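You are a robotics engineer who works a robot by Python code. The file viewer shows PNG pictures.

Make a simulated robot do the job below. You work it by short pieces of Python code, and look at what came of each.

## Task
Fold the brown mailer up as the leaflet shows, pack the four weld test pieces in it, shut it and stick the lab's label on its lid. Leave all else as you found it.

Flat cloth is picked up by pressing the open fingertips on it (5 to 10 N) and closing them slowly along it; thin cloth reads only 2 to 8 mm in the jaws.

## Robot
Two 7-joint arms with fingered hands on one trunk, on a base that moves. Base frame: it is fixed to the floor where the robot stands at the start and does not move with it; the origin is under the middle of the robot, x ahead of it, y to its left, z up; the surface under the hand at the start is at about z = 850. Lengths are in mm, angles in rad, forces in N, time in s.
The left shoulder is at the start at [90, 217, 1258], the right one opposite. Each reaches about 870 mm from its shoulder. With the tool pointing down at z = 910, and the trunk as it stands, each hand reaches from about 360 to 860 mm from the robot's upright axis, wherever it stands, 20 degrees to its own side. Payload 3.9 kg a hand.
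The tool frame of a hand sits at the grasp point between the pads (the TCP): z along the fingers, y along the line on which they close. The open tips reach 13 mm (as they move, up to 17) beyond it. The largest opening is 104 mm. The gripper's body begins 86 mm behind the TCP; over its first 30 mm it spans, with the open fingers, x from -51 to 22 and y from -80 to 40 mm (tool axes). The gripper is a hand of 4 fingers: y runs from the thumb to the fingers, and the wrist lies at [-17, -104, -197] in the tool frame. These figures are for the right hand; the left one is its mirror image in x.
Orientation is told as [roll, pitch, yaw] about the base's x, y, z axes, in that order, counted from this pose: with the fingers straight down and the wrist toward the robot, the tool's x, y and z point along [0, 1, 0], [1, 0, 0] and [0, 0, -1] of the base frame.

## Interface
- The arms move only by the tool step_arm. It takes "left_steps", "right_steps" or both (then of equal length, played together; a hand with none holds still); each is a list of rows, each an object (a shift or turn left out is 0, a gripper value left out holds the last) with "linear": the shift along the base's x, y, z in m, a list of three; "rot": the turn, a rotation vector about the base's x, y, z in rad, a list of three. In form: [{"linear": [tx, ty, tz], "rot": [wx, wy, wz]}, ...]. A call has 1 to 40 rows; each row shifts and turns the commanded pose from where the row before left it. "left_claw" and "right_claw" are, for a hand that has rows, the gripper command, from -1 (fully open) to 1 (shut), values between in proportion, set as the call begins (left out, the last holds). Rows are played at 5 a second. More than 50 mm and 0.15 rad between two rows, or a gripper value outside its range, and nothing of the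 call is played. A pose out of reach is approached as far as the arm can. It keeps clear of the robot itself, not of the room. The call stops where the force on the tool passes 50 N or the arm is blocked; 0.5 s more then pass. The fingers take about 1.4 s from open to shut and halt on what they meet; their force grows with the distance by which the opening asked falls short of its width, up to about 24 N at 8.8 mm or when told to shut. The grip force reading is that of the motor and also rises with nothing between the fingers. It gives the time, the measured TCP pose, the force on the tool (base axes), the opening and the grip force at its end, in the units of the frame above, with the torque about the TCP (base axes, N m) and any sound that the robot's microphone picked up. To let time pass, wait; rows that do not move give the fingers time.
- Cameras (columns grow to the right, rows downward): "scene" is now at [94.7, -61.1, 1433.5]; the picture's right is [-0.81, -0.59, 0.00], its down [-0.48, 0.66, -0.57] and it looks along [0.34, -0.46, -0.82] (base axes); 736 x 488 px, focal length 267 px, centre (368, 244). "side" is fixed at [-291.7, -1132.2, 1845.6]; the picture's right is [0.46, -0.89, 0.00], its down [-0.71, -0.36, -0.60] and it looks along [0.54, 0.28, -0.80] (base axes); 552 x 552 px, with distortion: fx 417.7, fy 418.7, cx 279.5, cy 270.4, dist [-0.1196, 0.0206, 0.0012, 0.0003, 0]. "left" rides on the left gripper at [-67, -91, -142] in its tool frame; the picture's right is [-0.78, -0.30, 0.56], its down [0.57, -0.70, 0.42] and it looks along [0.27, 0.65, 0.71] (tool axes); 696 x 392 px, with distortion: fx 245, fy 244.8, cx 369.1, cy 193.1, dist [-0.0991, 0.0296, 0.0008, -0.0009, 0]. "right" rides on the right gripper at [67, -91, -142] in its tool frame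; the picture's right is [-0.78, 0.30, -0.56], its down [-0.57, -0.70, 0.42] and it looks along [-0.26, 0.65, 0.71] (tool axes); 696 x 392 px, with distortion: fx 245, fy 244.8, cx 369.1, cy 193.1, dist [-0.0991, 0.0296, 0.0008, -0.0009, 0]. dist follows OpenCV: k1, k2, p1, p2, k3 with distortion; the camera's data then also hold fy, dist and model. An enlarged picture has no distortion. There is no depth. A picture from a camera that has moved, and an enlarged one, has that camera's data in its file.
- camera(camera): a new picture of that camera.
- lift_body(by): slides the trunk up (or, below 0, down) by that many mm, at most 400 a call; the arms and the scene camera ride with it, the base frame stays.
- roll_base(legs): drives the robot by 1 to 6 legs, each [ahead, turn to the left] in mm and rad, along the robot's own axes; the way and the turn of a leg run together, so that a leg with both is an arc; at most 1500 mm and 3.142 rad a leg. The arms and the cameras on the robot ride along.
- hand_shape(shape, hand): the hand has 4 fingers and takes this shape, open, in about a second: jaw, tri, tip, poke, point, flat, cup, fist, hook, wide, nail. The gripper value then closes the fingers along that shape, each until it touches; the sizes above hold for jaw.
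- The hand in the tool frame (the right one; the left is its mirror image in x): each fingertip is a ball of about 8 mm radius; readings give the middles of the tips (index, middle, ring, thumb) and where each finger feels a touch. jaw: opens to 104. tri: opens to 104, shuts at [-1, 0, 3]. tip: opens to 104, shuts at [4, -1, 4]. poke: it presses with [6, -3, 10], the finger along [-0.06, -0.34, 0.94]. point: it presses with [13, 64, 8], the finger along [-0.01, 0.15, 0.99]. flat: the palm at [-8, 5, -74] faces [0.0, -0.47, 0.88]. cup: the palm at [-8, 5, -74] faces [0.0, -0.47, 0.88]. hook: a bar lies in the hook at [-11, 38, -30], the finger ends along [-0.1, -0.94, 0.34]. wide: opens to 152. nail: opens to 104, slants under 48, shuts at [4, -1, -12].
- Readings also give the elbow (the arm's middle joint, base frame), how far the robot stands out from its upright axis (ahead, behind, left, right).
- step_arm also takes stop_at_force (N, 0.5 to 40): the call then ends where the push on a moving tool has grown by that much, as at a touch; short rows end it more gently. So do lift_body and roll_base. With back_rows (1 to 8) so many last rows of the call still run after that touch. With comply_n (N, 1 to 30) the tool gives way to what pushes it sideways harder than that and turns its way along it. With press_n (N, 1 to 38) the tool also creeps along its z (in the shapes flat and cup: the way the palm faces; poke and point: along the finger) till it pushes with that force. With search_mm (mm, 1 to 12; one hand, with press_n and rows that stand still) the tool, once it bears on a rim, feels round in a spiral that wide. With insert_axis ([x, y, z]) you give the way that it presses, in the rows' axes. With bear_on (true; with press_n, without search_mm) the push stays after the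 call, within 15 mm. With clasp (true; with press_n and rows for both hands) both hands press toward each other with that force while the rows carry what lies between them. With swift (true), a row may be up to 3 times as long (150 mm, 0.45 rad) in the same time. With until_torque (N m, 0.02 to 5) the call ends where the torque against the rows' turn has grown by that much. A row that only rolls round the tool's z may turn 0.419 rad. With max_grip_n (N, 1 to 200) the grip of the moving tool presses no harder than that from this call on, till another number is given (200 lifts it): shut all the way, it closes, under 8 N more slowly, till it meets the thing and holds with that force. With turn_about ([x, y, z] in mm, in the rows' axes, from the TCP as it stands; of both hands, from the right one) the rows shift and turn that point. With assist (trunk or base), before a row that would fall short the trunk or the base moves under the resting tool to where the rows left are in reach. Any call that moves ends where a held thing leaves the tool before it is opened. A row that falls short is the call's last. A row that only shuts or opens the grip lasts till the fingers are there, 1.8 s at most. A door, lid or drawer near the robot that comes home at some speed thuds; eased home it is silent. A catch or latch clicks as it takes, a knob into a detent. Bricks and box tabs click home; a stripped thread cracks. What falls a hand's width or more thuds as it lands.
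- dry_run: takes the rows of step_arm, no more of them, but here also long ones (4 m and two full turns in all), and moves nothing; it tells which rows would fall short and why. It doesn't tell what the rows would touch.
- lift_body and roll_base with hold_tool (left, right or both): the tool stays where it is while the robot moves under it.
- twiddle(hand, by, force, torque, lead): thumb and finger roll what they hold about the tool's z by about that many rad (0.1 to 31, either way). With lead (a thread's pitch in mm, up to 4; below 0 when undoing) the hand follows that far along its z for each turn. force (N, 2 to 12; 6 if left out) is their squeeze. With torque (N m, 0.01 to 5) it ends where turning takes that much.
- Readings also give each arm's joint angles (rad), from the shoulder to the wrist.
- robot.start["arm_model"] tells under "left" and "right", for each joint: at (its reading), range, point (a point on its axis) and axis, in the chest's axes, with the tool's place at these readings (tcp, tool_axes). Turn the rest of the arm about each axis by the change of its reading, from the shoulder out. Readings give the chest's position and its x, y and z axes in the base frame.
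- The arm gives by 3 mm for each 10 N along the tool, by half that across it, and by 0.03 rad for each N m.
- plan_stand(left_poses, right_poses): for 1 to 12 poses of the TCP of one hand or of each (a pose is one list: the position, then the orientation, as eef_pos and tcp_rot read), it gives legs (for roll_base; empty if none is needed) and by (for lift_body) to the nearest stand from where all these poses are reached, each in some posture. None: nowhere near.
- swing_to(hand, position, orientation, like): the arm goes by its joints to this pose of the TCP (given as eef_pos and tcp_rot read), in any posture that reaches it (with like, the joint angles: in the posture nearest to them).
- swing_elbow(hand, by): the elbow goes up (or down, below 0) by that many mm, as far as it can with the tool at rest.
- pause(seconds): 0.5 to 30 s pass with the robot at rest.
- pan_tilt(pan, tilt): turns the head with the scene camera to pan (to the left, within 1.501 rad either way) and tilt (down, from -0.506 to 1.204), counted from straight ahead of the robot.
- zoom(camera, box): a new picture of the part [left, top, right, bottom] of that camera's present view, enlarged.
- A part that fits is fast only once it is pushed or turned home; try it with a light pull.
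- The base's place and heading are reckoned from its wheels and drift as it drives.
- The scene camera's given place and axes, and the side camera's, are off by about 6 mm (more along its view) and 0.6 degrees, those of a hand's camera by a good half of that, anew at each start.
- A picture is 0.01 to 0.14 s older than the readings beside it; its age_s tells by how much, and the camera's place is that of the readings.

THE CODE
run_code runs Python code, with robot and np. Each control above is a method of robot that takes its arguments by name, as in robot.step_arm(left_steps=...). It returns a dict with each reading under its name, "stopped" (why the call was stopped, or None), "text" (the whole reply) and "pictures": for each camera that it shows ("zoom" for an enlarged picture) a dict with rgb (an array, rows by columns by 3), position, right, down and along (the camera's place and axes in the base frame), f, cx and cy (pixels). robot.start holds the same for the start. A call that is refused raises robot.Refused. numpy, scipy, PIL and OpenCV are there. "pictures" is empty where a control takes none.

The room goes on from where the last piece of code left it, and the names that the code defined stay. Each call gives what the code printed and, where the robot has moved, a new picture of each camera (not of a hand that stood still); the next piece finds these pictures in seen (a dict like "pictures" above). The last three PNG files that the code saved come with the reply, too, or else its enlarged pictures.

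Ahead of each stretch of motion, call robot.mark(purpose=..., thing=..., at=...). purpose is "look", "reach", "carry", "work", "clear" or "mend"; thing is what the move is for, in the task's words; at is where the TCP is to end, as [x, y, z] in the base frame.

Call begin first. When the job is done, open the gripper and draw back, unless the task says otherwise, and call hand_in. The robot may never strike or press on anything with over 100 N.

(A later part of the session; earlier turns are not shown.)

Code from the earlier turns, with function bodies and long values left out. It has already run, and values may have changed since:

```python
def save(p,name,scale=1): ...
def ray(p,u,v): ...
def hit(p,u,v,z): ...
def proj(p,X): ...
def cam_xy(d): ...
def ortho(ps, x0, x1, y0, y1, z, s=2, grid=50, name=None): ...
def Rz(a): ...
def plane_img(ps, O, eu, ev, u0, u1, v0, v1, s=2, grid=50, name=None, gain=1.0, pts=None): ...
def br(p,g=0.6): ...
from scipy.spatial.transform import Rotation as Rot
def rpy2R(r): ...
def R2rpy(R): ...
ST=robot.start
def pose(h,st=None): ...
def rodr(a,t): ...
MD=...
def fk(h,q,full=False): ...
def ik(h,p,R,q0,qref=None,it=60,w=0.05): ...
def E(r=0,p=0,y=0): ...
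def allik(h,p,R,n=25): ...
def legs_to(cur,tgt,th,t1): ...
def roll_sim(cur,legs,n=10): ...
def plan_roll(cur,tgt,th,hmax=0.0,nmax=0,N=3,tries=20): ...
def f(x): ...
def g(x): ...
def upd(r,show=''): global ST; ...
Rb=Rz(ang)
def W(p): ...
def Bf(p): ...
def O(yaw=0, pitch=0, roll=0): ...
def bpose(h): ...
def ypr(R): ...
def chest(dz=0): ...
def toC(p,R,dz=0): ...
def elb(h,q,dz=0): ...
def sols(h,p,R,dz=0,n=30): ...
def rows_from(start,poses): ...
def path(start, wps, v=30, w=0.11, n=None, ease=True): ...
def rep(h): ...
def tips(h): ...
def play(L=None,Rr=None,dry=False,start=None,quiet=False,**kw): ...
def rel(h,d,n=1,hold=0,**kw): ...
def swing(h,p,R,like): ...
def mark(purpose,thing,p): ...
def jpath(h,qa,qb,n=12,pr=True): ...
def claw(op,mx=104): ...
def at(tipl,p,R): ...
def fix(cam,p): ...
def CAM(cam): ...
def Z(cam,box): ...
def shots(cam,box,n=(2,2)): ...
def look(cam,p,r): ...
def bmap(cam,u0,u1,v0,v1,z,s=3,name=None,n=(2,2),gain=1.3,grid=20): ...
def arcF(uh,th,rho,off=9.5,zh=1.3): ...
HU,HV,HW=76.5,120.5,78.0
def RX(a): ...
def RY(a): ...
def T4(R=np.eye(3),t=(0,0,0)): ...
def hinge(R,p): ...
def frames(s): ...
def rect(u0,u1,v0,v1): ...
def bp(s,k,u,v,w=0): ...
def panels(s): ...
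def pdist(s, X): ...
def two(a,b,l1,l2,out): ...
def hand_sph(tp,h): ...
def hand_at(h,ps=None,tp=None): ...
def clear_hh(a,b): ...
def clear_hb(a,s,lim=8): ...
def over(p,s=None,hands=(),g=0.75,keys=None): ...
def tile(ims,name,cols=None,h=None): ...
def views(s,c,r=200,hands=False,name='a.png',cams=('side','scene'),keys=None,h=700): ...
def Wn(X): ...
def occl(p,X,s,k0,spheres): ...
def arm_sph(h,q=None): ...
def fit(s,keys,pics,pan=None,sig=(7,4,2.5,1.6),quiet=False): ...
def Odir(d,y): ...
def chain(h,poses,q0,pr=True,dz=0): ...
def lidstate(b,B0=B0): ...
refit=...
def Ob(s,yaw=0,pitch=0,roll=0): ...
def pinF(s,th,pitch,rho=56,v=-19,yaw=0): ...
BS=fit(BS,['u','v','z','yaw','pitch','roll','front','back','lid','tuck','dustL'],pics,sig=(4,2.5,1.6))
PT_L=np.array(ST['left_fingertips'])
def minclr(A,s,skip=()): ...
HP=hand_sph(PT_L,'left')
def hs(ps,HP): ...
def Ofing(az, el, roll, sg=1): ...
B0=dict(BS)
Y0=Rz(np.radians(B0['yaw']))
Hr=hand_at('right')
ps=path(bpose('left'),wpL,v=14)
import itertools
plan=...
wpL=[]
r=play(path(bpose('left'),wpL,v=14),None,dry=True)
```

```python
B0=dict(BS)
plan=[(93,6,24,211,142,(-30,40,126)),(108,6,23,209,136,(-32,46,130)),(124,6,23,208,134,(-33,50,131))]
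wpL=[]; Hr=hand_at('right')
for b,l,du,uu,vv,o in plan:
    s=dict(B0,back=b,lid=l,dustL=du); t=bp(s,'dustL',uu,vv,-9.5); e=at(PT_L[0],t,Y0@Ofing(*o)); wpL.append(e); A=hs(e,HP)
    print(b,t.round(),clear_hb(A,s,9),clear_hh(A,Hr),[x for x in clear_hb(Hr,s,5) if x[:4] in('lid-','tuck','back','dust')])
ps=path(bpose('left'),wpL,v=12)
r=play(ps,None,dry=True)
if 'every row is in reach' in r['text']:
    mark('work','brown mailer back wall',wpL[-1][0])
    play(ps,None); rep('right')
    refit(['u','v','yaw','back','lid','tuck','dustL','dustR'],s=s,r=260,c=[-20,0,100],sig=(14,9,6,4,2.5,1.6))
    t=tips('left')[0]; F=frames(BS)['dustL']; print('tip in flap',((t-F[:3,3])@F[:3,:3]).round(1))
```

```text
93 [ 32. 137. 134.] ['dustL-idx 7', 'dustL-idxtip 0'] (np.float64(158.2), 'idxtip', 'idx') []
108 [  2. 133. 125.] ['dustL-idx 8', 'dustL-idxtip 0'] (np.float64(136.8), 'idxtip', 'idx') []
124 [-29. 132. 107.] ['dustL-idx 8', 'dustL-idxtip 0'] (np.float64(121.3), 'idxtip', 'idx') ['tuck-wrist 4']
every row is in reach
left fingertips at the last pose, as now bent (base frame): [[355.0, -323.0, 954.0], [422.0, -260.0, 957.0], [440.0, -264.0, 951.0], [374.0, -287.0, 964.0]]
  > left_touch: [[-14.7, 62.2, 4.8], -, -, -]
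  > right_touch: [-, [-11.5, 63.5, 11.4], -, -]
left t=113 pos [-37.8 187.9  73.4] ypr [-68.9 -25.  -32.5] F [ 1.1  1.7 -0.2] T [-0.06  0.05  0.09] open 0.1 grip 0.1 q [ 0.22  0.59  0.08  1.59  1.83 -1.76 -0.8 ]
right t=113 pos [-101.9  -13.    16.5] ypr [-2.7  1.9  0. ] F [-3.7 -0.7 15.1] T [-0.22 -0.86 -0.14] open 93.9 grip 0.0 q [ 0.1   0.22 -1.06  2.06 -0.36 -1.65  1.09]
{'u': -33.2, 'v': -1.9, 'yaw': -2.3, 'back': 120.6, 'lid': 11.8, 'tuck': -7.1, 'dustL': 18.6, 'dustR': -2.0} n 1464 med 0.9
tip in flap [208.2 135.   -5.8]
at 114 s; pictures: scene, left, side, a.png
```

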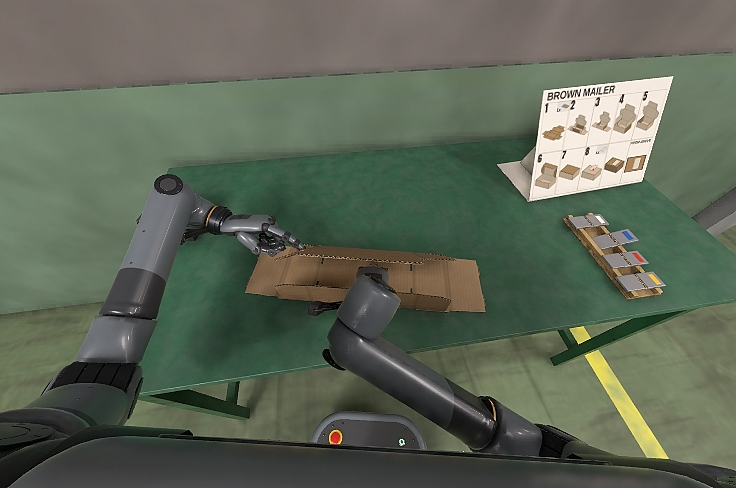

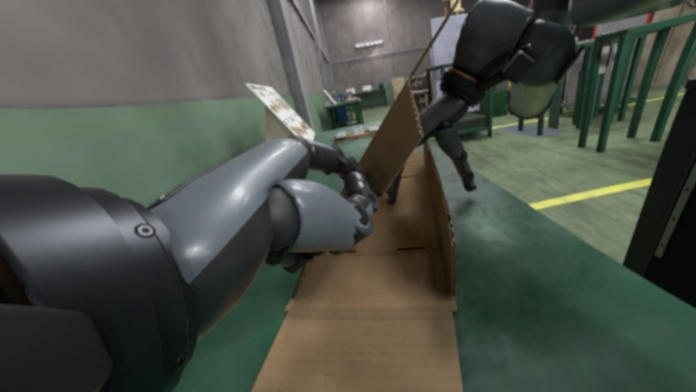

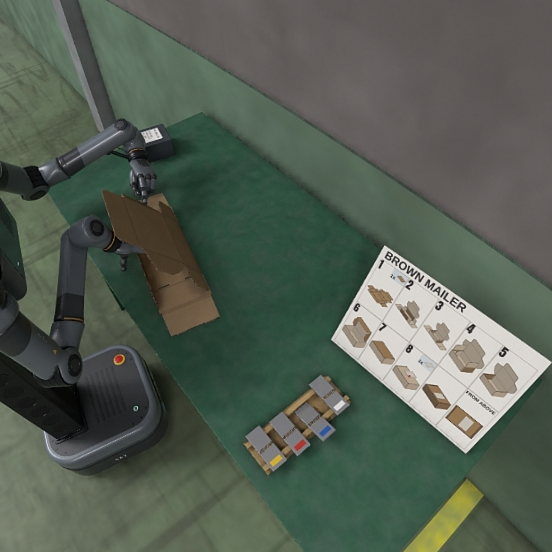

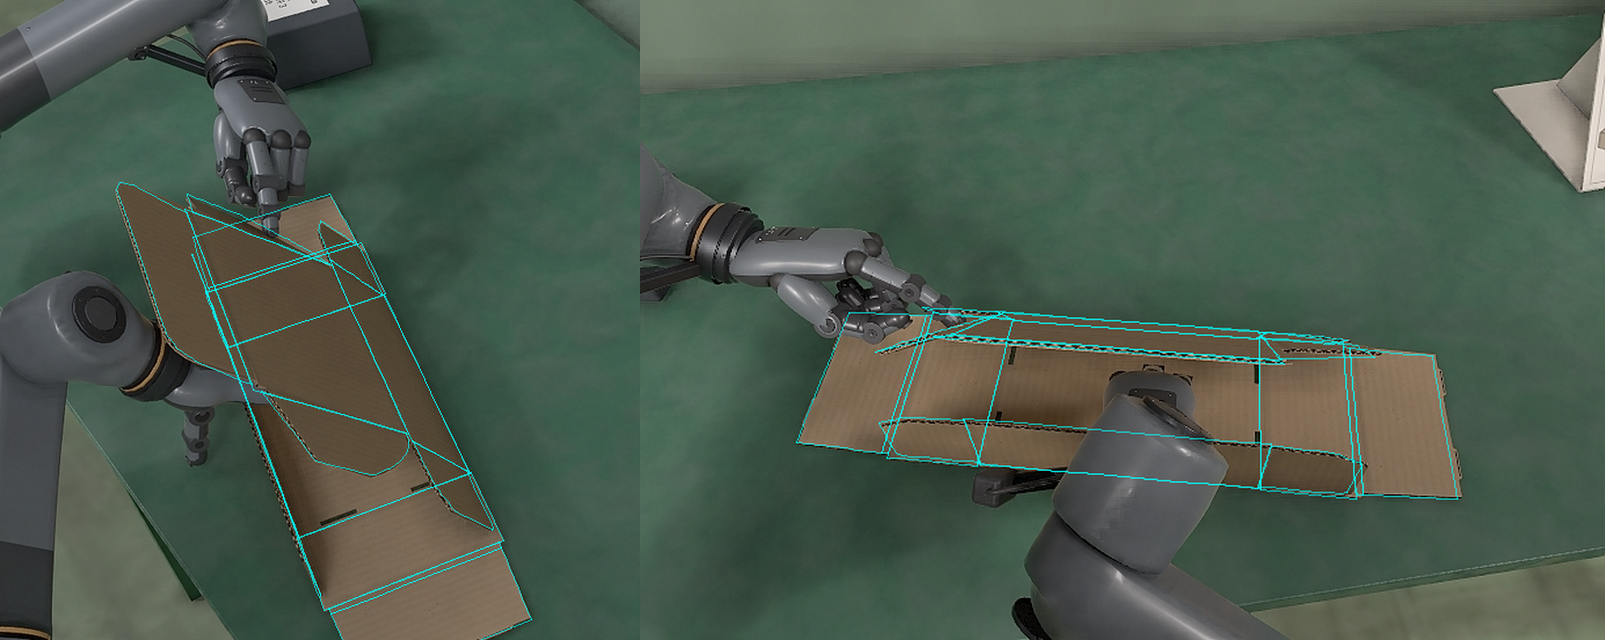

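```python
p,R=bpose('left'); t=tips('left')[0]; hg=bp(BS,'base',HU,130)
def rotb(t,a): 
    M=Y0@RY(-a)@Y0.T; return hg+M@(t-hg)
ps=[at(PT_L[0],rotb(t,a),R) for a in (2.5,5,7,7)]
play(ps,None); rep('right')
BS=fit(dict(BS,back=127),['back','lid','tuck','dustL','dustR'],[look('side',[-20,0,100],240),look('scene',[-20,0,100],240),Z('left',[250,0,696,300])],sig=(7,4,2.5,1.6))
t=tips('left')[0]
wp=[at(PT_L[0],rotb(t,a)+[0,dv,0],Y0@Ofing(*o)) for a,dv,o in [(-20,6,(-30,46,128)),(-40,18,(-26,40,122)),(-52,34,(-22,36,115))]]
mark('clear','brown mailer back wall',wp[-1][0])
play(path(bpose('left'),wp,v=16),None)
refit(['u','v','yaw','back','lid','tuck','dustL','dustR','front'],s=dict(BS,back=90,lid=2,tuck=0,dustL=8,dustR=0),r=260,c=[20,0,120],sig=(14,9,6,4,2.5,1.6),hands=True)
```

```text
> left_touch: [[-15.2, 63.1, 5.1], -, -, -]
  > right_touch: [-, [-10.7, 62.7, 12.0], -, -]
left t=117 pos [-48.2 189.7  63.8] ypr [-68.8 -25.  -32.5] F [2.8 0.9 1.1] T [-0.12  0.04  0.16] open 0.1 grip 0.1 q [ 0.18  0.59  0.08  1.62  1.82 -1.75 -0.82]
right t=117 pos [-100.2  -12.1   15.8] ypr [-2.7  1.8 -0.1] F [-1.5 -1.5 14.6] T [-0.21 -0.9  -0.14] open 93.2 grip 0.2 q [ 0.1   0.22 -1.06  2.06 -0.37 -1.65  1.09]
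{'back': 124.1, 'lid': 11.7, 'tuck': -2.4, 'dustL': 28.1, 'dustR': 3.2} n 1975 med 0.9
  > right_touch: [-, [-10.9, 63.1, 12.4], -, -]
left t=120 pos [ 32.7 205.7  94.8] ypr [-40.4 -20.1 -50.9] F [0.4 1.6 0.1] T [-0.04  0.01  0.02] open 95.9 grip 0.1 q [ 0.3   0.58  0.14  1.41  1.83 -1.59 -0.48]
{'u': -33.1, 'v': -3.1, 'yaw': -2.3, 'back': 100.8, 'lid': -2.4, 'tuck': -3.0, 'dustL': 3.7, 'dustR': -2.4, 'front': 91.5} n 1827 med 1.1
at 121 s; pictures: scene, left, side, a.png
```

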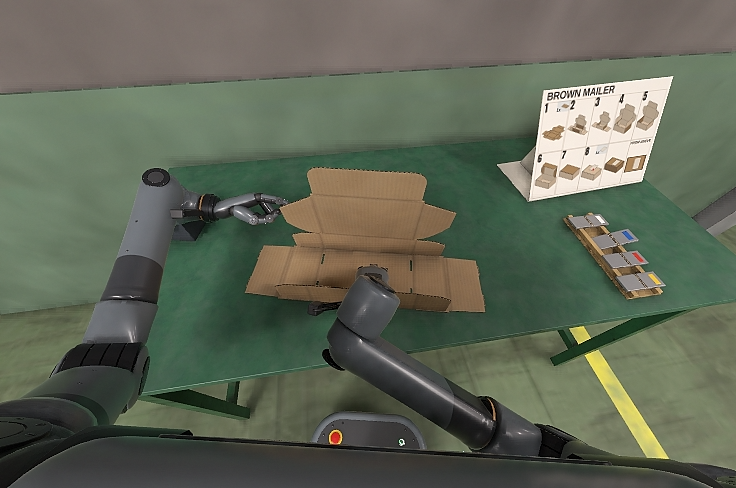

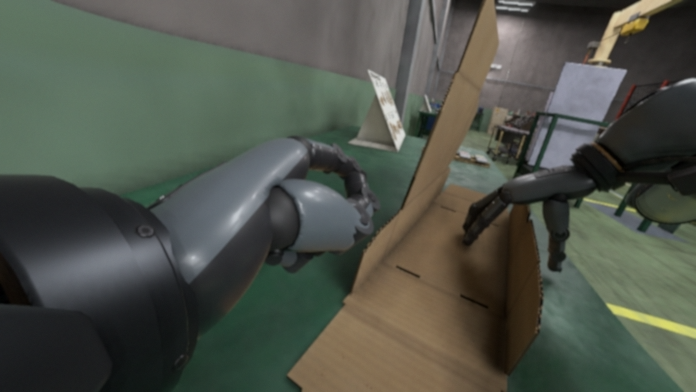

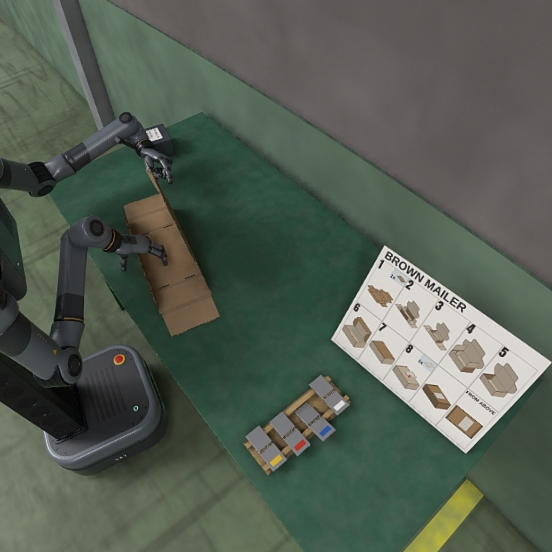

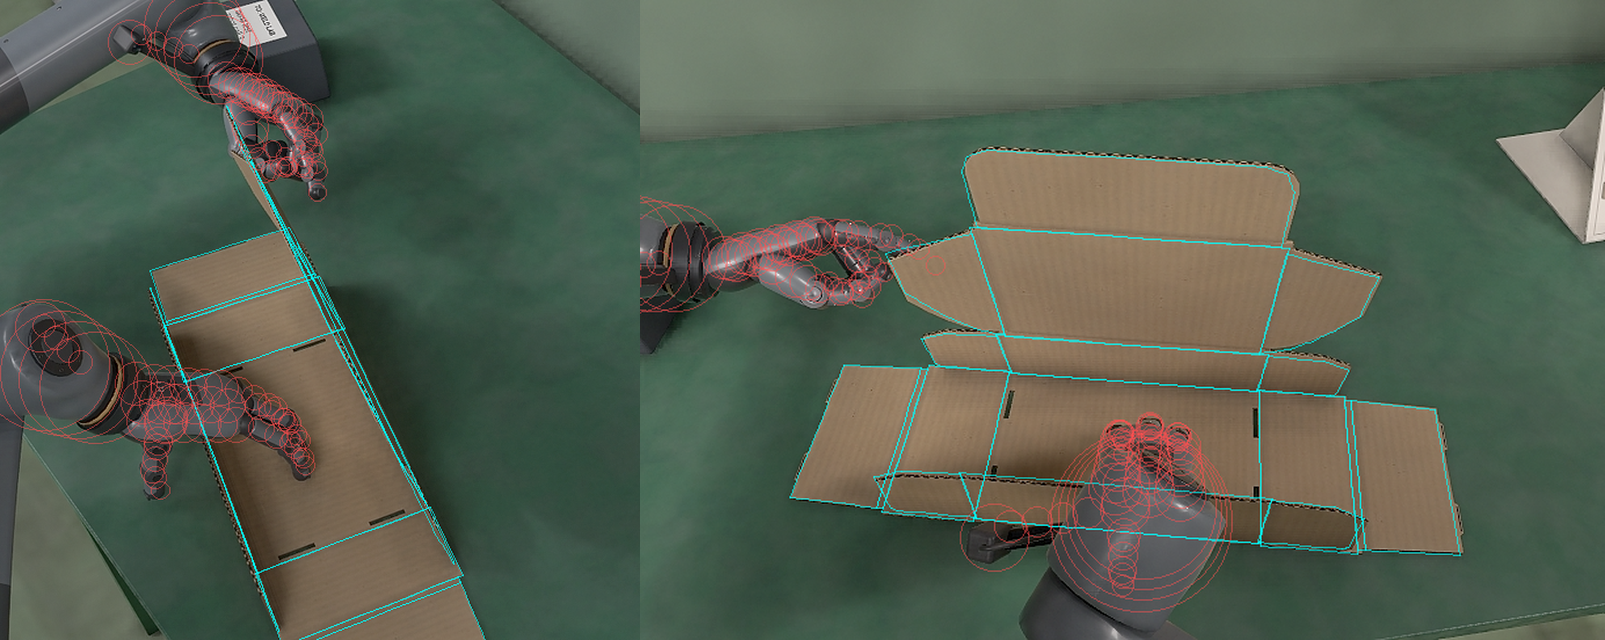

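```python
s0=dict(BS,back=97.5,lid=1,tuck=0,dustL=5,dustR=0); BS=s0
t=tips('left')[0]; print(t.round())
f=lambda s,uu,vv,w:bp(s,'dustL',uu,vv,w)
Ra=Y0@Ofing(-5,30,100); Rb2=Y0@Ofing(12,24,92)
wp=[at(PT_L[0],f(s0,215,198,-22),Y0@Ofing(-15,34,108)),at(PT_L[0],f(s0,215,200,14),Ra),at(PT_L[0],f(s0,212,145,16),Rb2)]
ps=path(bpose('left'),wp,v=16)
print([minclr(hs(x,HP),s0) for x in ps])
sq=[dict(s0,back=b,lid=l,dustL=d) for b,l,d in [(85,-1,0),(72,-3,-5),(60,-4,-8)]]
wp2=[at(PT_L[0],f(s,210,134,9.5),Y0@Ofing(14,el,90)) for s,el in zip(sq,(24,26,28))]
for s,e in zip(sq,wp2): print(clear_hb(hs(e,HP),s,8))
ps=path(bpose('left'),wp+wp2,v=15)
r=play(ps,None,dry=True)
if 'every row is in reach' in r['text']:
    mark('mend','brown mailer back wall',wp2[-1][0])
    play(ps+[ps[-1]]*3,None); rep('right'); print('mean',Rb.T@ST['left_mean force'])
    refit(['u','v','yaw','back','lid','tuck','dustL','dustR'],s=sq[-1],r=260,c=[60,0,120],sig=(14,9,6,4,2.5,1.6))
```

```text
[ 68. 164. 126.]
[(30.0, 'dustL-idxtip'), (27.2, 'dustL-idxtip'), (23.6, 'dustL-idxtip'), (19.6, 'dustL-idxtip'), (14.4, 'dustL-idxtip'), (14.7, 'dustL-idxtip'), (16.3, 'dustL-idxtip'), (13.0, 'dustL-idxtip'), (8.5, 'dustL-idxtip'), (5.5, 'dustL-idxtip'), (5.7, 'dustL-idx'), (6.3, 'dustL-idxtip'), (6.7, 'dustL-idxtip')]
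['dustL-idx 3', 'dustL-idxtip 0']
['dustL-idx 4', 'dustL-idxtip 0']
['dustL-idx 5', 'dustL-idxtip 0']
every row is in reach
left fingertips at the last pose, as now bent (base frame): [[467.0, -407.0, 968.0], [427.0, -325.0, 973.0], [429.0, -311.0, 959.0], [446.0, -376.0, 984.0]]
  > right_touch: [-, [-11.3, 63.0, 11.5], -, -]
left t=128 pos [ 49.8 120.3 106.7] ypr [ 11.8   0.3 -62.2] F [ 0.1 -0.2  0.7] T [ 0.01 -0.03  0.  ] open 0.1 grip 0.0 q [-0.12  0.35 -0.06  2.12  0.92 -0.88  0.72]
right t=128 pos [-100.3  -12.3   16.2] ypr [-2.6  1.8  0.1] F [-1.9 -0.3 13.1] T [-0.18 -0.86 -0.05] open 93.9 grip 0.0 q [ 0.1   0.22 -1.06  2.06 -0.36 -1.65  1.09]
mean [-0.15388336 -0.20079819  0.28      ]
{'u': -32.4, 'v': -2.8, 'yaw': -2.3, 'back': 57.2, 'lid': -2.5, 'tuck': 1.5, 'dustL': 9.3, 'dustR': 1.5} n 1501 med 0.7
at 129 s; pictures: scene, left, side, a.png
```

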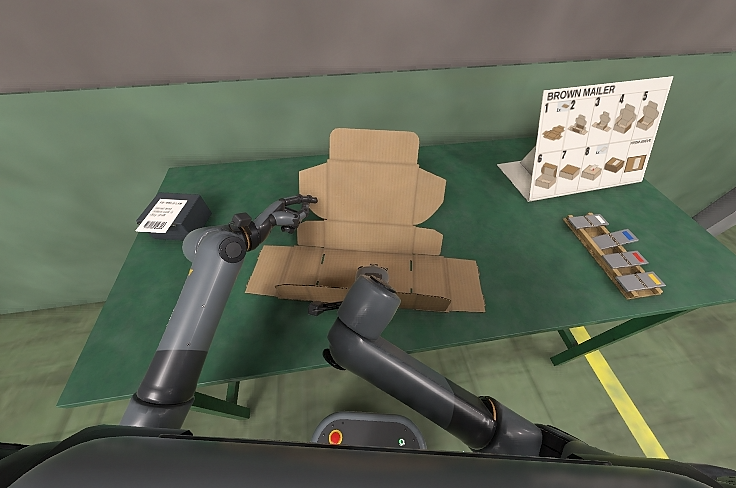

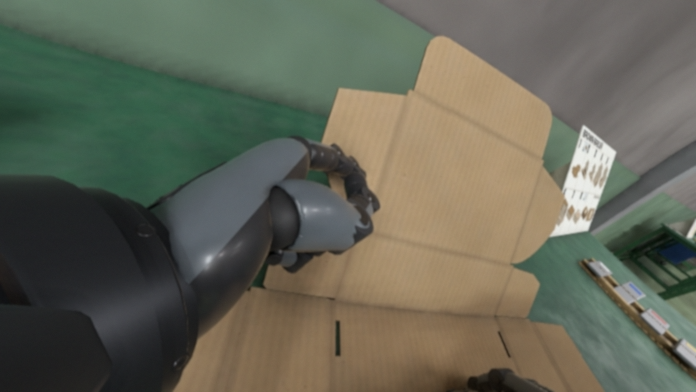

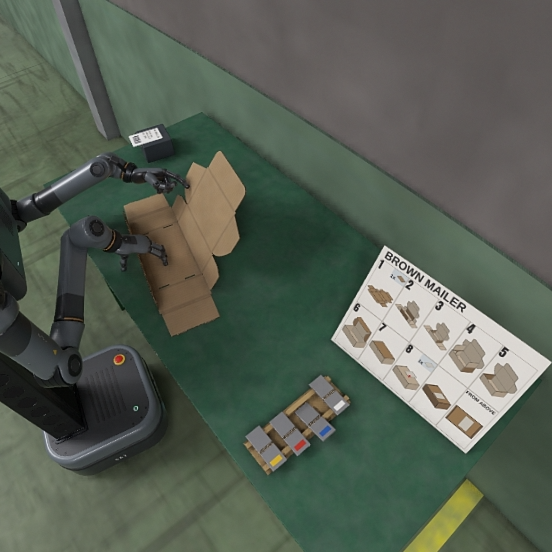

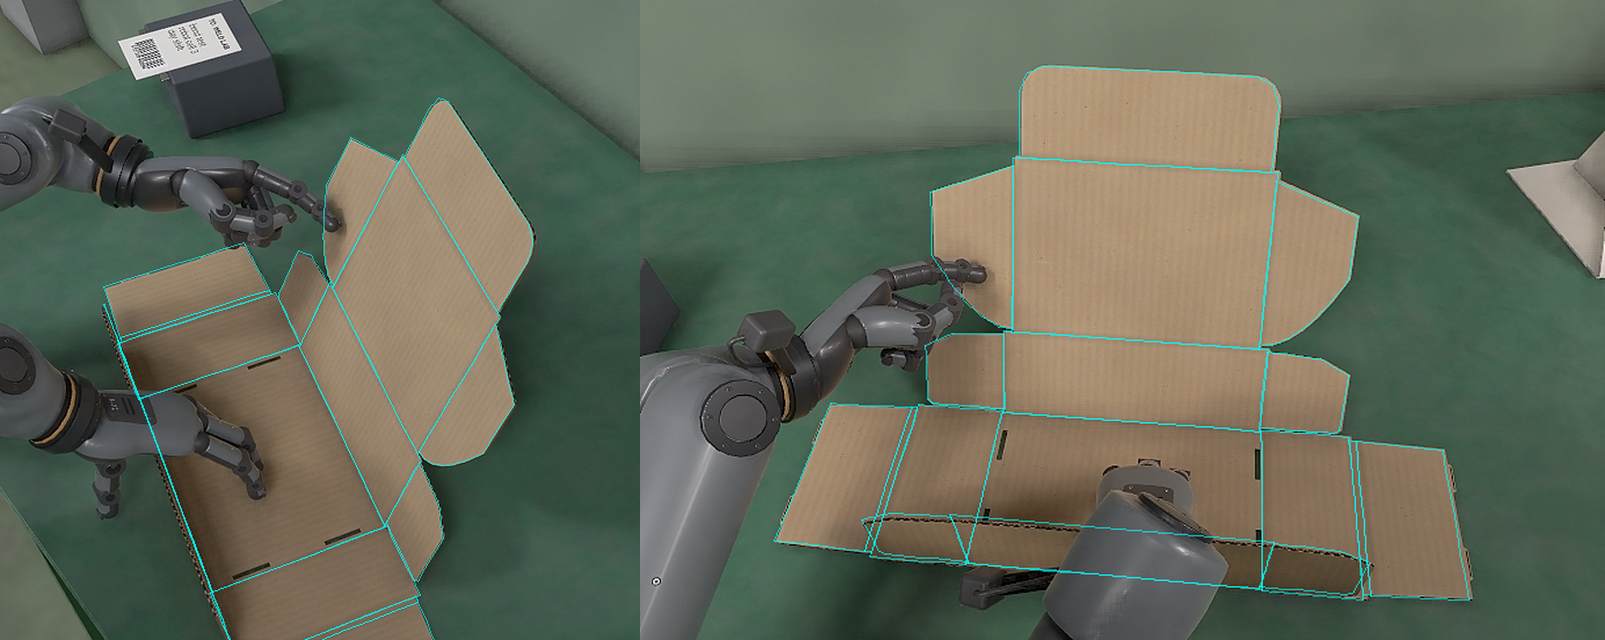

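```python
sq=[dict(BS,back=b,lid=0,dustL=9) for b in (75,92)]
wp=[at(PT_L[0],f(sq[0],210,138,10),Y0@Ofing(14,26,90)),at(PT_L[0],f(sq[1],208,150,11),Y0@Ofing(12,25,90))]
mark('clear','brown mailer back wall',wp[-1][0])
ps=path(bpose('left'),wp,v=15)
play(ps+[ps[-1]]*2,None)
refit(['u','v','yaw','back','lid','tuck','dustL','dustR'],s=dict(BS,back=75),r=260,c=[60,0,120],sig=(20,14,9,6,4,2.5,1.6))
```

```text
> right_touch: [-, [-11.3, 62.5, 11.9], -, -]
left t=131 pos [-36.1 137.4 120.3] ypr [  9.6  -0.5 -64.6] F [-0.2  0.7  0.9] T [-0.01  0.02  0.01] open 95.9 grip 0.0 q [-0.4   0.4   0.04  2.35  1.12 -0.88  0.6 ]
{'u': -32.4, 'v': -3.1, 'yaw': -2.3, 'back': 65.6, 'lid': -2.1, 'tuck': 0.6, 'dustL': 9.8, 'dustR': 1.3} n 1492 med 0.8
at 131 s; pictures: scene, left, side, a.png
```

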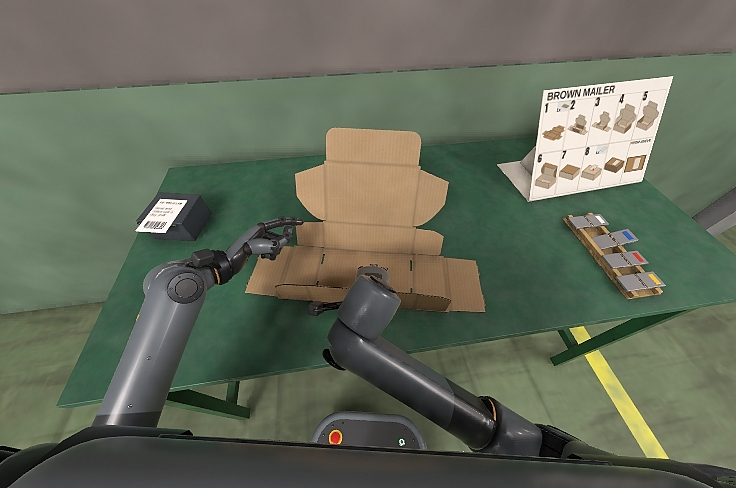

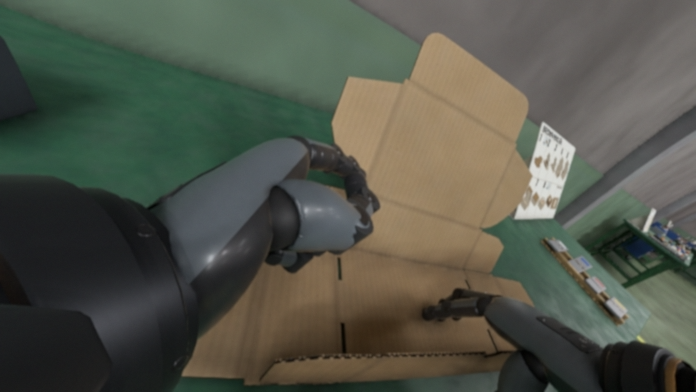

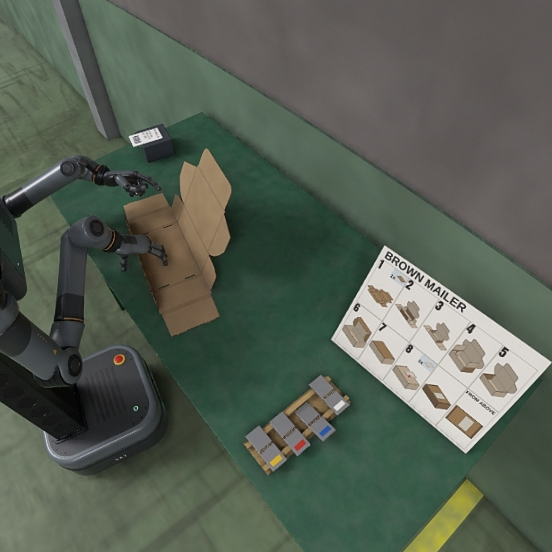

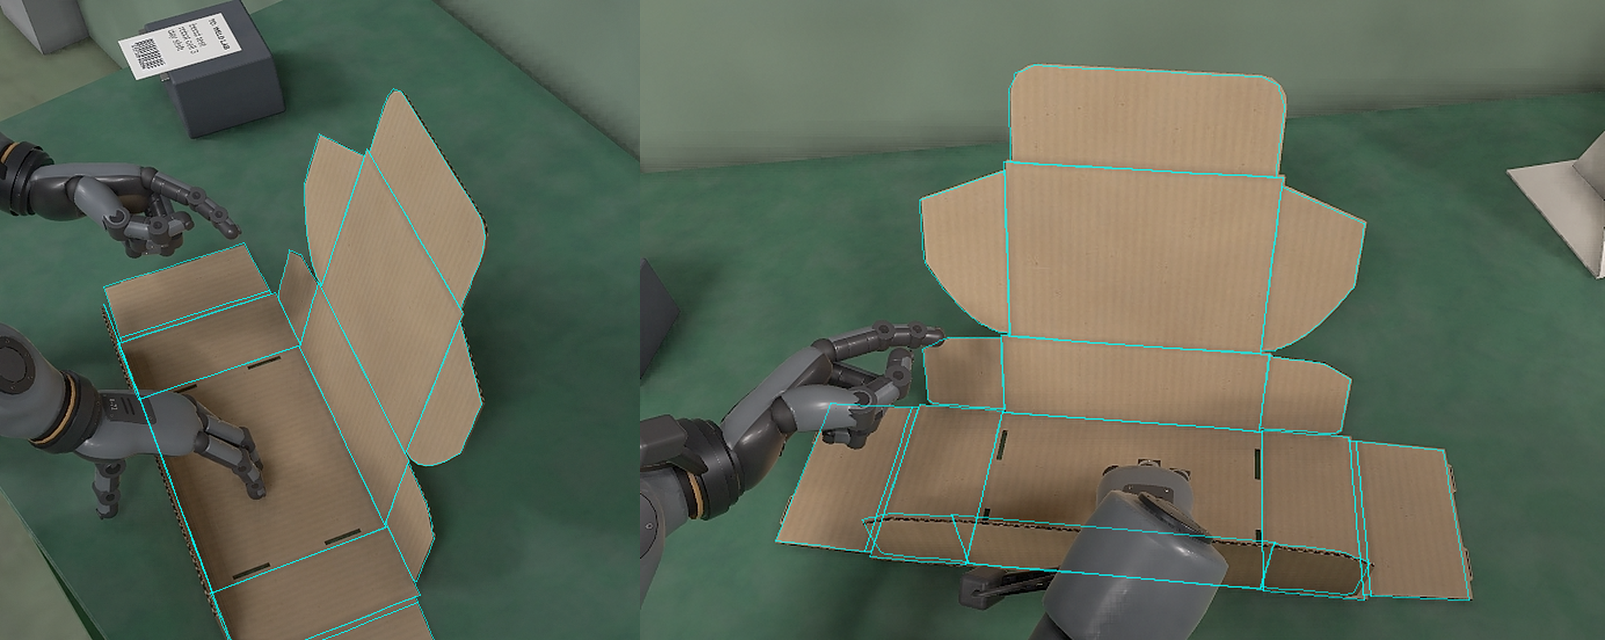

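```python
s0=dict(BS)
wp=[at(PT_L[0],f(s0,208,195,30),Y0@Ofing(4,22,90)),at(PT_L[0],f(s0,210,200,-8),Y0@Ofing(-10,20,95)),at(PT_L[0],f(s0,213,180,-18),Y0@Ofing(-18,24,104)),at(PT_L[0],f(s0,214,150,-13),Y0@Ofing(-24,30,112))]
ps=path(bpose('left'),wp,v=16); print([minclr(hs(x,HP),s0)[0] for x in ps])
tend=rotb(np.array([-41,132.5,97.]),-10)
for b,l,du,uu,vv,o in [(84,4,20,211,142,(-29,38,123)),(100,6,24,209,137,(-31,44,129))]:
    s=dict(s0,back=b,lid=l,dustL=du); wp.append(at(PT_L[0],f(s,uu,vv,-9.5),Y0@Ofing(*o)))
wp.append(at(PT_L[0],tend,Y0@Ofing(-33,48,131))); print(tend)
ps=path(bpose('left'),wp,v=15); print(len(ps))
r=play(ps,None,dry=True)
if 'every row is in reach' in r['text']:
    mark('mend','brown mailer back wall',wp[-1][0])
    play(ps+[ps[-1]]*2,None); print(tips('left')[0].round(1))
    BS=fit(dict(BS,back=116,lid=7,dustL=25),['back','lid','tuck','dustL','dustR'],[look('side',[-20,0,100],240),look('scene',[-20,0,100],240),Z('left',[250,0,696,300])],sig=(7,4,2.5,1.6))
    t=tips('left')[0]
    wp=[at(PT_L[0],rotb(t,a)+[0,dv,0],Y0@Ofing(*o)) for a,dv,o in [(-20,6,(-30,44,126)),(-36,20,(-24,38,118)),(-44,48,(-15,34,108))]]
    mark('clear','brown mailer back wall',wp[-1][0])
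    play(path(bpose('left'),wp,v=16),None)
    refit(['u','v','yaw','back','lid','tuck','dustL','dustR','front'],s=dict(BS,back=88,lid=0,tuck=0,dustL=10,dustR=0),r=260,c=[20,0,120],sig=(14,9,6,4,2.5,1.6))
```

```text
[54.9, 49.1, 42.4, 35.0, 27.6, 20.3, 16.3, 15.9, 13.0, 10.6, 9.1, 8.1, 6.3, 3.7]
[-23.03622695 131.71568473 111.12247739]
23
every row is in reach
left fingertips at the last pose, as now bent (base frame): [[361.0, -327.0, 960.0], [427.0, -263.0, 959.0], [445.0, -267.0, 952.0], [379.0, -290.0, 967.0]]
  > left_touch: [[-14.9, 61.2, 6.0], -, -, -]
  > right_touch: [-, [-11.1, 63.4, 12.3], -, -]
left t=139 pos [-30.1 187.8  75.4] ypr [-68.1 -25.7 -34.5] F [1.2 1.6 0.5] T [-0.12  0.03  0.08] open 0.2 grip 0.0 q [ 0.25  0.62  0.05  1.54  1.87 -1.74 -0.8 ]
[-21.2 133.8 108.8]
{'back': 122.4, 'lid': 2.2, 'tuck': 2.4, 'dustL': 19.0, 'dustR': 4.4} n 1977 med 1.1
  > right_touch: [-, [-11.3, 63.2, 12.3], -, -]
left t=142 pos [ 24.9 211.5 100.5] ypr [-28.2 -14.7 -54.8] F [-0.4  0.6  0. ] T [-0.   -0.01 -0.05] open 0.2 grip 0.0 q [ 0.15  0.62  0.16  1.6   1.82 -1.41 -0.27]
{'u': -33.0, 'v': -3.0, 'yaw': -2.3, 'back': 87.8, 'lid': -4.3, 'tuck': 15.3, 'dustL': 20.2, 'dustR': 6.9, 'front': 91.7} n 1552 med 0.8
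at 142 s; pictures: scene, left, side, a.png
```

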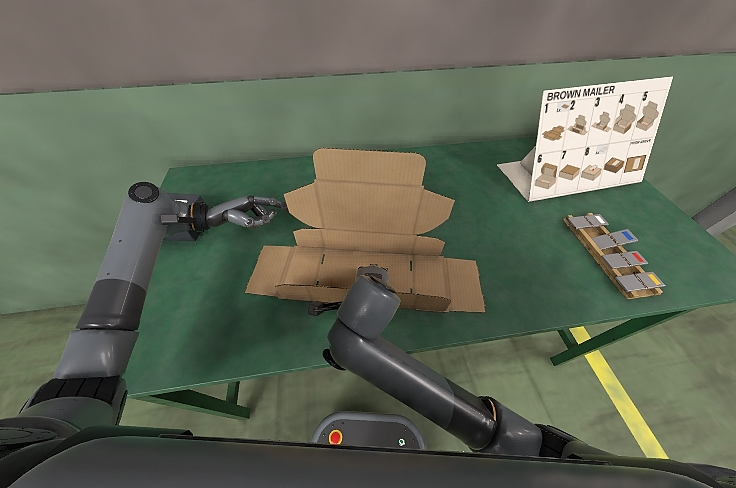

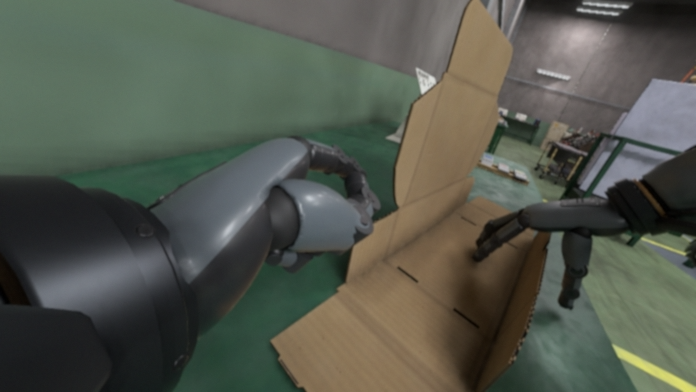

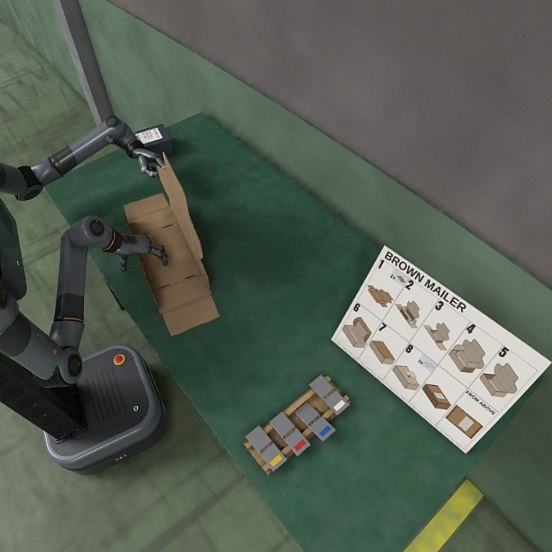

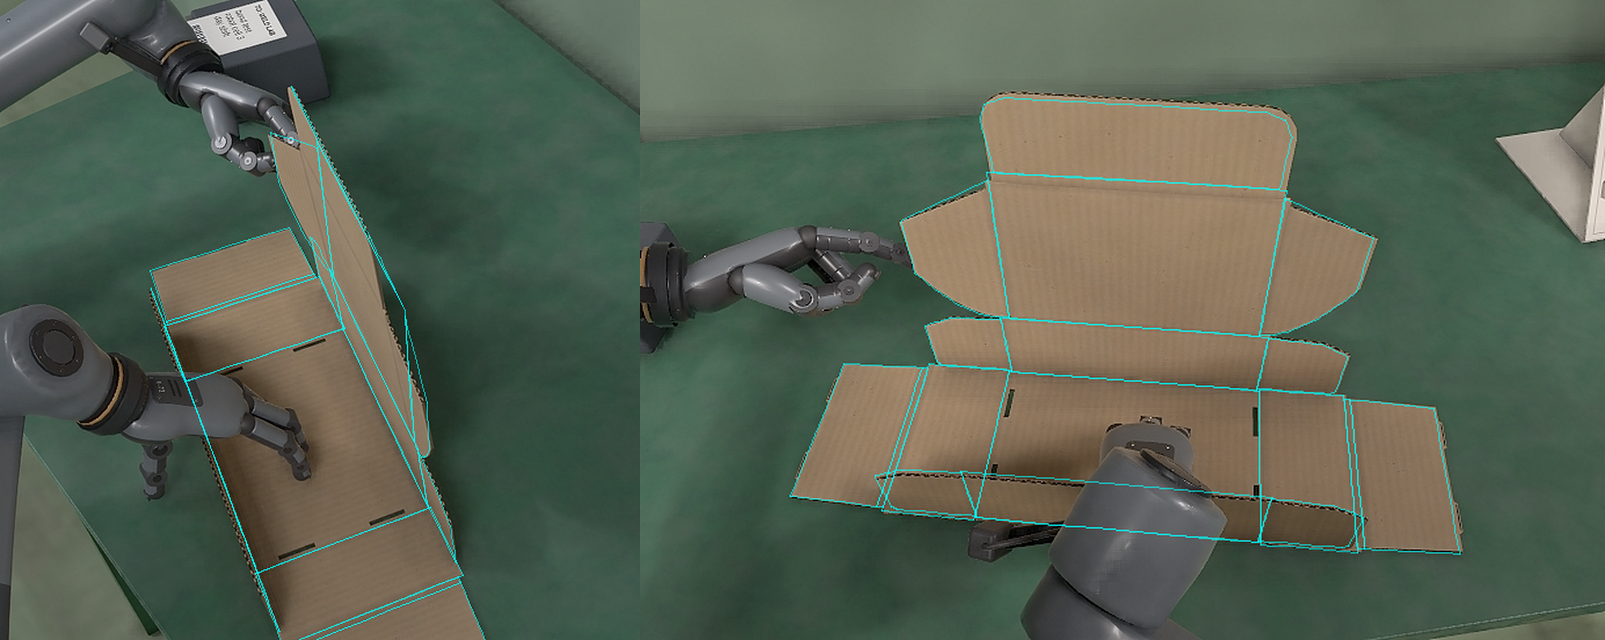

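```python
pics=[look('side',[20,0,120],240),look('scene',[20,0,120],240),Z('left',[300,0,640,330])]
BS=fit(dict(BS,back=87,lid=0,tuck=0,dustL=10,dustR=0),['u','v','yaw','back','lid','dustL','front'],pics,sig=(6,4,2.5,1.6))
tile([over(p,BS) for p in pics],'a.png',3,h=560)
def side_clear(s,k):
    out=[]
    for th in (50,60,70,80,90):
        ss=dict(s,**{'side'+k:th}); sg=1 if k=='L' else -1
        X=np.array([bp(ss,'in'+k,74-3*t,sg*(206+77*t)) for t in np.linspace(0,1,12)]); F=frames(ss)['dust'+k]; L=(X-F[:3,3])@F[:3,:3]; d=pdist(ss,X)['dust'+k]; i=d.argmin(); out.append((th,round(d[i],1),round(L[i,2],1)))
    return out
print(side_clear(BS,'L'),side_clear(BS,'R'))
```

```text
{'u': -32.4, 'v': -4.0, 'yaw': -2.1, 'back': 88.5, 'lid': -0.3, 'dustL': 13.5, 'front': 90.5} n 2040 med 1.0
[(50, np.float64(44.4), np.float64(-12.5)), (60, np.float64(24.0), np.float64(-11.4)), (70, np.float64(5.4), np.float64(-5.3)), (80, np.float64(0.0), np.float64(0.0)), (90, np.float64(2.2), np.float64(2.2))] [(50, np.float64(43.5), np.float64(5.0)), (60, np.float64(23.1), np.float64(8.6)), (70, np.float64(7.5), np.float64(7.0)), (80, np.float64(5.2), np.float64(5.2)), (90, np.float64(4.8), np.float64(4.8))]
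at 145 s; pictures: a.png
```

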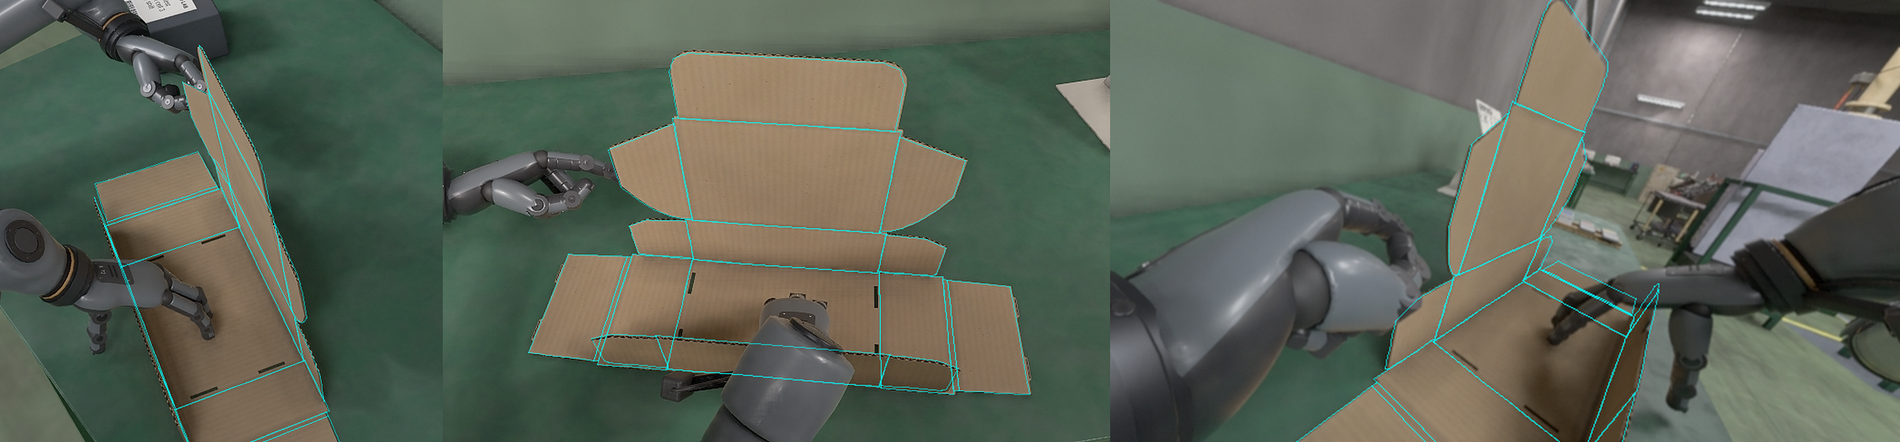

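```python
GRID=np.array([(az,el,ro) for az in range(-60,91,15) for el in range(5,90,12) for ro in range(0,360,20)],float)
def gridR(sg): return np.array([Ofing(*g,sg=sg) for g in GRID])
GR={'left':gridR(1),'right':gridR(-1)}
def thin(HP): 
    k=np.r_[np.arange(0,len(HP[1]),2),np.where(np.char.endswith(HP[2],'tip'))[0]]; return HP[0][k],HP[1][k],HP[2][k]
def clr_many(Rs,tl,t,HP,s,skip,other=None):
    P=(HP[0]-tl); X=(t+np.einsum('nij,kj->nki',Rs,P)); n,k=X.shape[:2]; Xf=X.reshape(-1,3); r=np.tile(HP[1],n); nm=HP[2]
    best=(Xf[:,2]-r).reshape(n,k)
    for pk,a in skip:
        if pk=='table': best=np.where(np.char.startswith(nm,a),99,best)
    best=best.min(1)
    for pk,d in pdist(s,Xf).items():
        d=(d-r-1.3).reshape(n,k)
        for q,a in skip:
            if q==pk: 
                near=np.char.startswith(nm,a); d=np.where(near,np.where(d>-1.5,99,d),d)
        best=np.minimum(best,d.min(1))
    if other is not None:
        from scipy.spatial.distance import cdist
        D=(cdist(Xf,other[0][::2])-other[1][::2]).min(1)-r; best=np.minimum(best,D.reshape(n,k).min(1)-8)
    return best
def wrist_ok(h,Rs,tl,t,q0):
    out=np.zeros(len(Rs))
    for i,R in enumerate(Rs):
        q,ep,er=ik(h,*toC(t-R@tl,R),q0,qref=np.array(q0),it=22); m=np.minimum(q-MD[h]['rng'][:,0],MD[h]['rng'][:,1]-q).min()
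        out[i]=(ep>2 or er>0.02)*50+max(0,0.2-m)*10+0.1*np.abs(q-q0).sum()
    return out
def dp(h,steps,tl,HP,other=None,R0=None,want=10,q0=None,top=60):
    # steps: (tip point, state, skip)
    HPt=thin(HP); Y=Rz(np.radians(steps[0][1]['yaw'])); RS=Y@GR[h]; C=[];I=[];CL=[]
    q0=np.array(ST[h+'_joint angles']) if q0 is None else q0
    cl=np.array([clr_many(RS,tl,t,HPt,s,sk,other) for t,s,sk in steps]); pen=np.maximum(0,want-cl)**1.5*0.12
    Q=Rot.from_matrix(RS).as_quat(); D=2*np.arccos(np.clip(np.abs(Q@Q.T),0,1)); D=D+1.5*D**2
    wk={}
    for it in range(12):
        pn=pen.copy()
        for (k,i),v in wk.items(): pn[k,i]+=v
        c=pn[0]+(0 if R0 is None else 0.6*2*np.arccos(np.clip(np.abs(Q@Rot.from_matrix(R0).as_quat()),0,1))); bk=[]
        for k in range(1,len(steps)): T=c[:,None]+D; bk.append(T.argmin(0)); c=T.min(0)+pn[k]
        i=c.argmin(); idx=[i]
        for b in bk[::-1]: i=b[i]; idx.append(i)
        idx=idx[::-1]; new=[(k,i) for k,i in enumerate(idx) if (k,i) not in wk]
        if not new: break
        for k,i in new:
            nb=np.argsort(D[i])[:1]; v=wrist_ok(h,RS[nb],tl,steps[k][0],q0)[0]; wk[(k,i)]=v
            if v>20:
                for j in np.where(D[i]<0.5)[0]: wk.setdefault((k,j),10)
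    for k,i in enumerate(idx): print('  ',steps[k][0].round(),GRID[i],'clear %.0f'%cl[k,i],'ik %.1f'%wk.get((k,i),-1))
    return [at(tl,steps[k][0],RS[i]) for k,i in enumerate(idx)]
s1=dict(BS,back=83); Hr=hand_at('right')
stepsB=[(bp(dict(s1,ebL=e),'ebL',124,172,w),dict(s1,ebL=e),[('ebL','idx')]) for e,w in [(0,-18),(20,-9.3),(45,-9.3),(70,-9.3),(95,-9.3),(122,-9.3)]]
wB=dp('left',stepsB,PT_L[0],HP,Hr,R0=bpose('left')[1])
s2=dict(s1,ebL=86)
stepsF=[(bp(dict(s2,efL=e),'efL',-124,172,w),dict(s2,efL=e),[('efL','idx')]) for e,w in [(0,-18),(20,-9.3),(45,-9.3),(70,-9.3),(95,-9.3),(122,-9.3)]]
wF=dp('left',stepsF,PT_L[0],HP,Hr,R0=wB[-1][1])
```

```text
[ 74. 164.  46.] [-45.  41.  60.] clear 10 ik 0.2
   [ 46. 165.  50.] [-45.  41.  60.] clear 12 ik 0.2
   [ 24. 157.  52.] [-45.  41.  60.] clear 16 ik 0.2
   [  8. 140.  54.] [-45.  41.  60.] clear 23 ik 0.2
   [  0. 117.  55.] [-45.  41.  60.] clear 29 ik 0.2
   [ 3. 92. 55.] [-45.  41.  60.] clear 25 ik 0.2
   [-120.  171.   49.] [ 15.  77. 160.] clear 30 ik 0.6
   [-92. 170.  49.] [ 15.  77. 160.] clear 33 ik 0.2
   [-71. 160.  49.] [ 15.  77. 160.] clear 38 ik 0.2
   [-56. 142.  48.] [ 15.  77. 160.] clear 34 ik 0.2
   [-49. 119.  48.] [ 15.  77. 160.] clear 21 ik 0.2
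   [-54.  94.  48.] [ 15.  77. 160.] clear 12 ik 0.3
at 145 s; pictures: none, as the robot has not moved
```

```python
s0=dict(BS); Ra=Y0@Ofing(0,28,95)
wp=[at(PT_L[0],f(s0,212,200,-10),Y0@Ofing(-10,30,100)),at(PT_L[0],f(s0,212,196,17),Ra),at(PT_L[0],f(s0,211,148,16),Y0@Ofing(8,26,92)),at(PT_L[0],f(dict(s0,back=74.5,lid=-1),211,140,9.3),Y0@Ofing(10,26,92))]
ps1=path(bpose('left'),wp,v=14); print([minclr(hs(x,HP),s0)[0] for x in ps1])
RE=wB[0][1]
wp2=[at(PT_L[0],f(s1,205,165,16),Y0@Ofing(0,28,88)),at(PT_L[0],f(s1,175,205,14),Y0@Ofing(-15,32,78)),at(PT_L[0],bp(s1,'ebL',135,210,-10),Y0@Ofing(-35,38,66)),at(PT_L[0],bp(s1,'ebL',124,176,-19),RE)]
ps2=path(wp[-1],wp2,v=16); print([minclr(hs(x,HP),s1)[0] for x in ps2])
r=play(ps1+ps2,None,dry=True)
if 'every row is in reach' in r['text']:
    mark('work','brown mailer back wall',wp[-1][0]); play(ps1+[ps1[-1]],None)
    mark('reach','brown mailer back ear',wp2[-1][0]); play(path(bpose('left'),wp2,v=16),None)
    refit(['u','v','yaw','back','dustL','front'],s=dict(BS,back=83,lid=0),r=240,c=[20,60,100],sig=(9,6,4,2.5,1.6)); print(side_clear(BS,'L'))
```

```text
[23.5, 19.6, 16.2, 15.4, 15.5, 16.6, 14.8, 10.0, 7.7, 7.1, 5.2, -1.2, -9.9, -9.1, -3.1]
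[-9.6, -6.1, 0.3, 4.7, 8.6, 18.0, 31.1, 40.9, 30.5, 17.3, 11.9, 12.6, 9.3, 8.1, 9.7]
every row is in reach
left fingertips at the last pose, as now bent (base frame): [[459.0, -350.0, 896.0], [480.0, -273.0, 944.0], [492.0, -259.0, 936.0], [461.0, -323.0, 929.0]]
  > right_touch: [-, [-11.0, 62.9, 12.3], -, -]
left t=150 pos [  5.6 127.6 120.8] ypr [  6.5  -2.1 -63.8] F [0.  0.  0.1] T [ 0.    0.   -0.01] open 0.2 grip 0.0 q [-0.23  0.5  -0.02  2.22  1.16 -0.83  0.62]
  > right_touch: [-, [-11.2, 63.1, 11.8], -, -]
left t=154 pos [ 22.6 205.9  61.3] ypr [-26.2  22.3 -44.9] F [-0.5 -1.  -0.2] T [ 0.02 -0.01  0.01] open 0.2 grip 0.1 q [ 0.35  0.81 -0.2   1.61  1.53 -1.5   0.26]
{'u': -32.5, 'v': -3.8, 'yaw': -2.2, 'back': 76.5, 'dustL': 35.0, 'front': 88.2} n 1328 med 0.8
[(50, np.float64(50.8), np.float64(-24.4)), (60, np.float64(32.9), np.float64(-18.2)), (70, np.float64(7.6), np.float64(-4.4)), (80, np.float64(6.1), np.float64(6.1)), (90, np.float64(13.1), np.float64(12.3))]
at 154 s; pictures: scene, left, side, a.png
```

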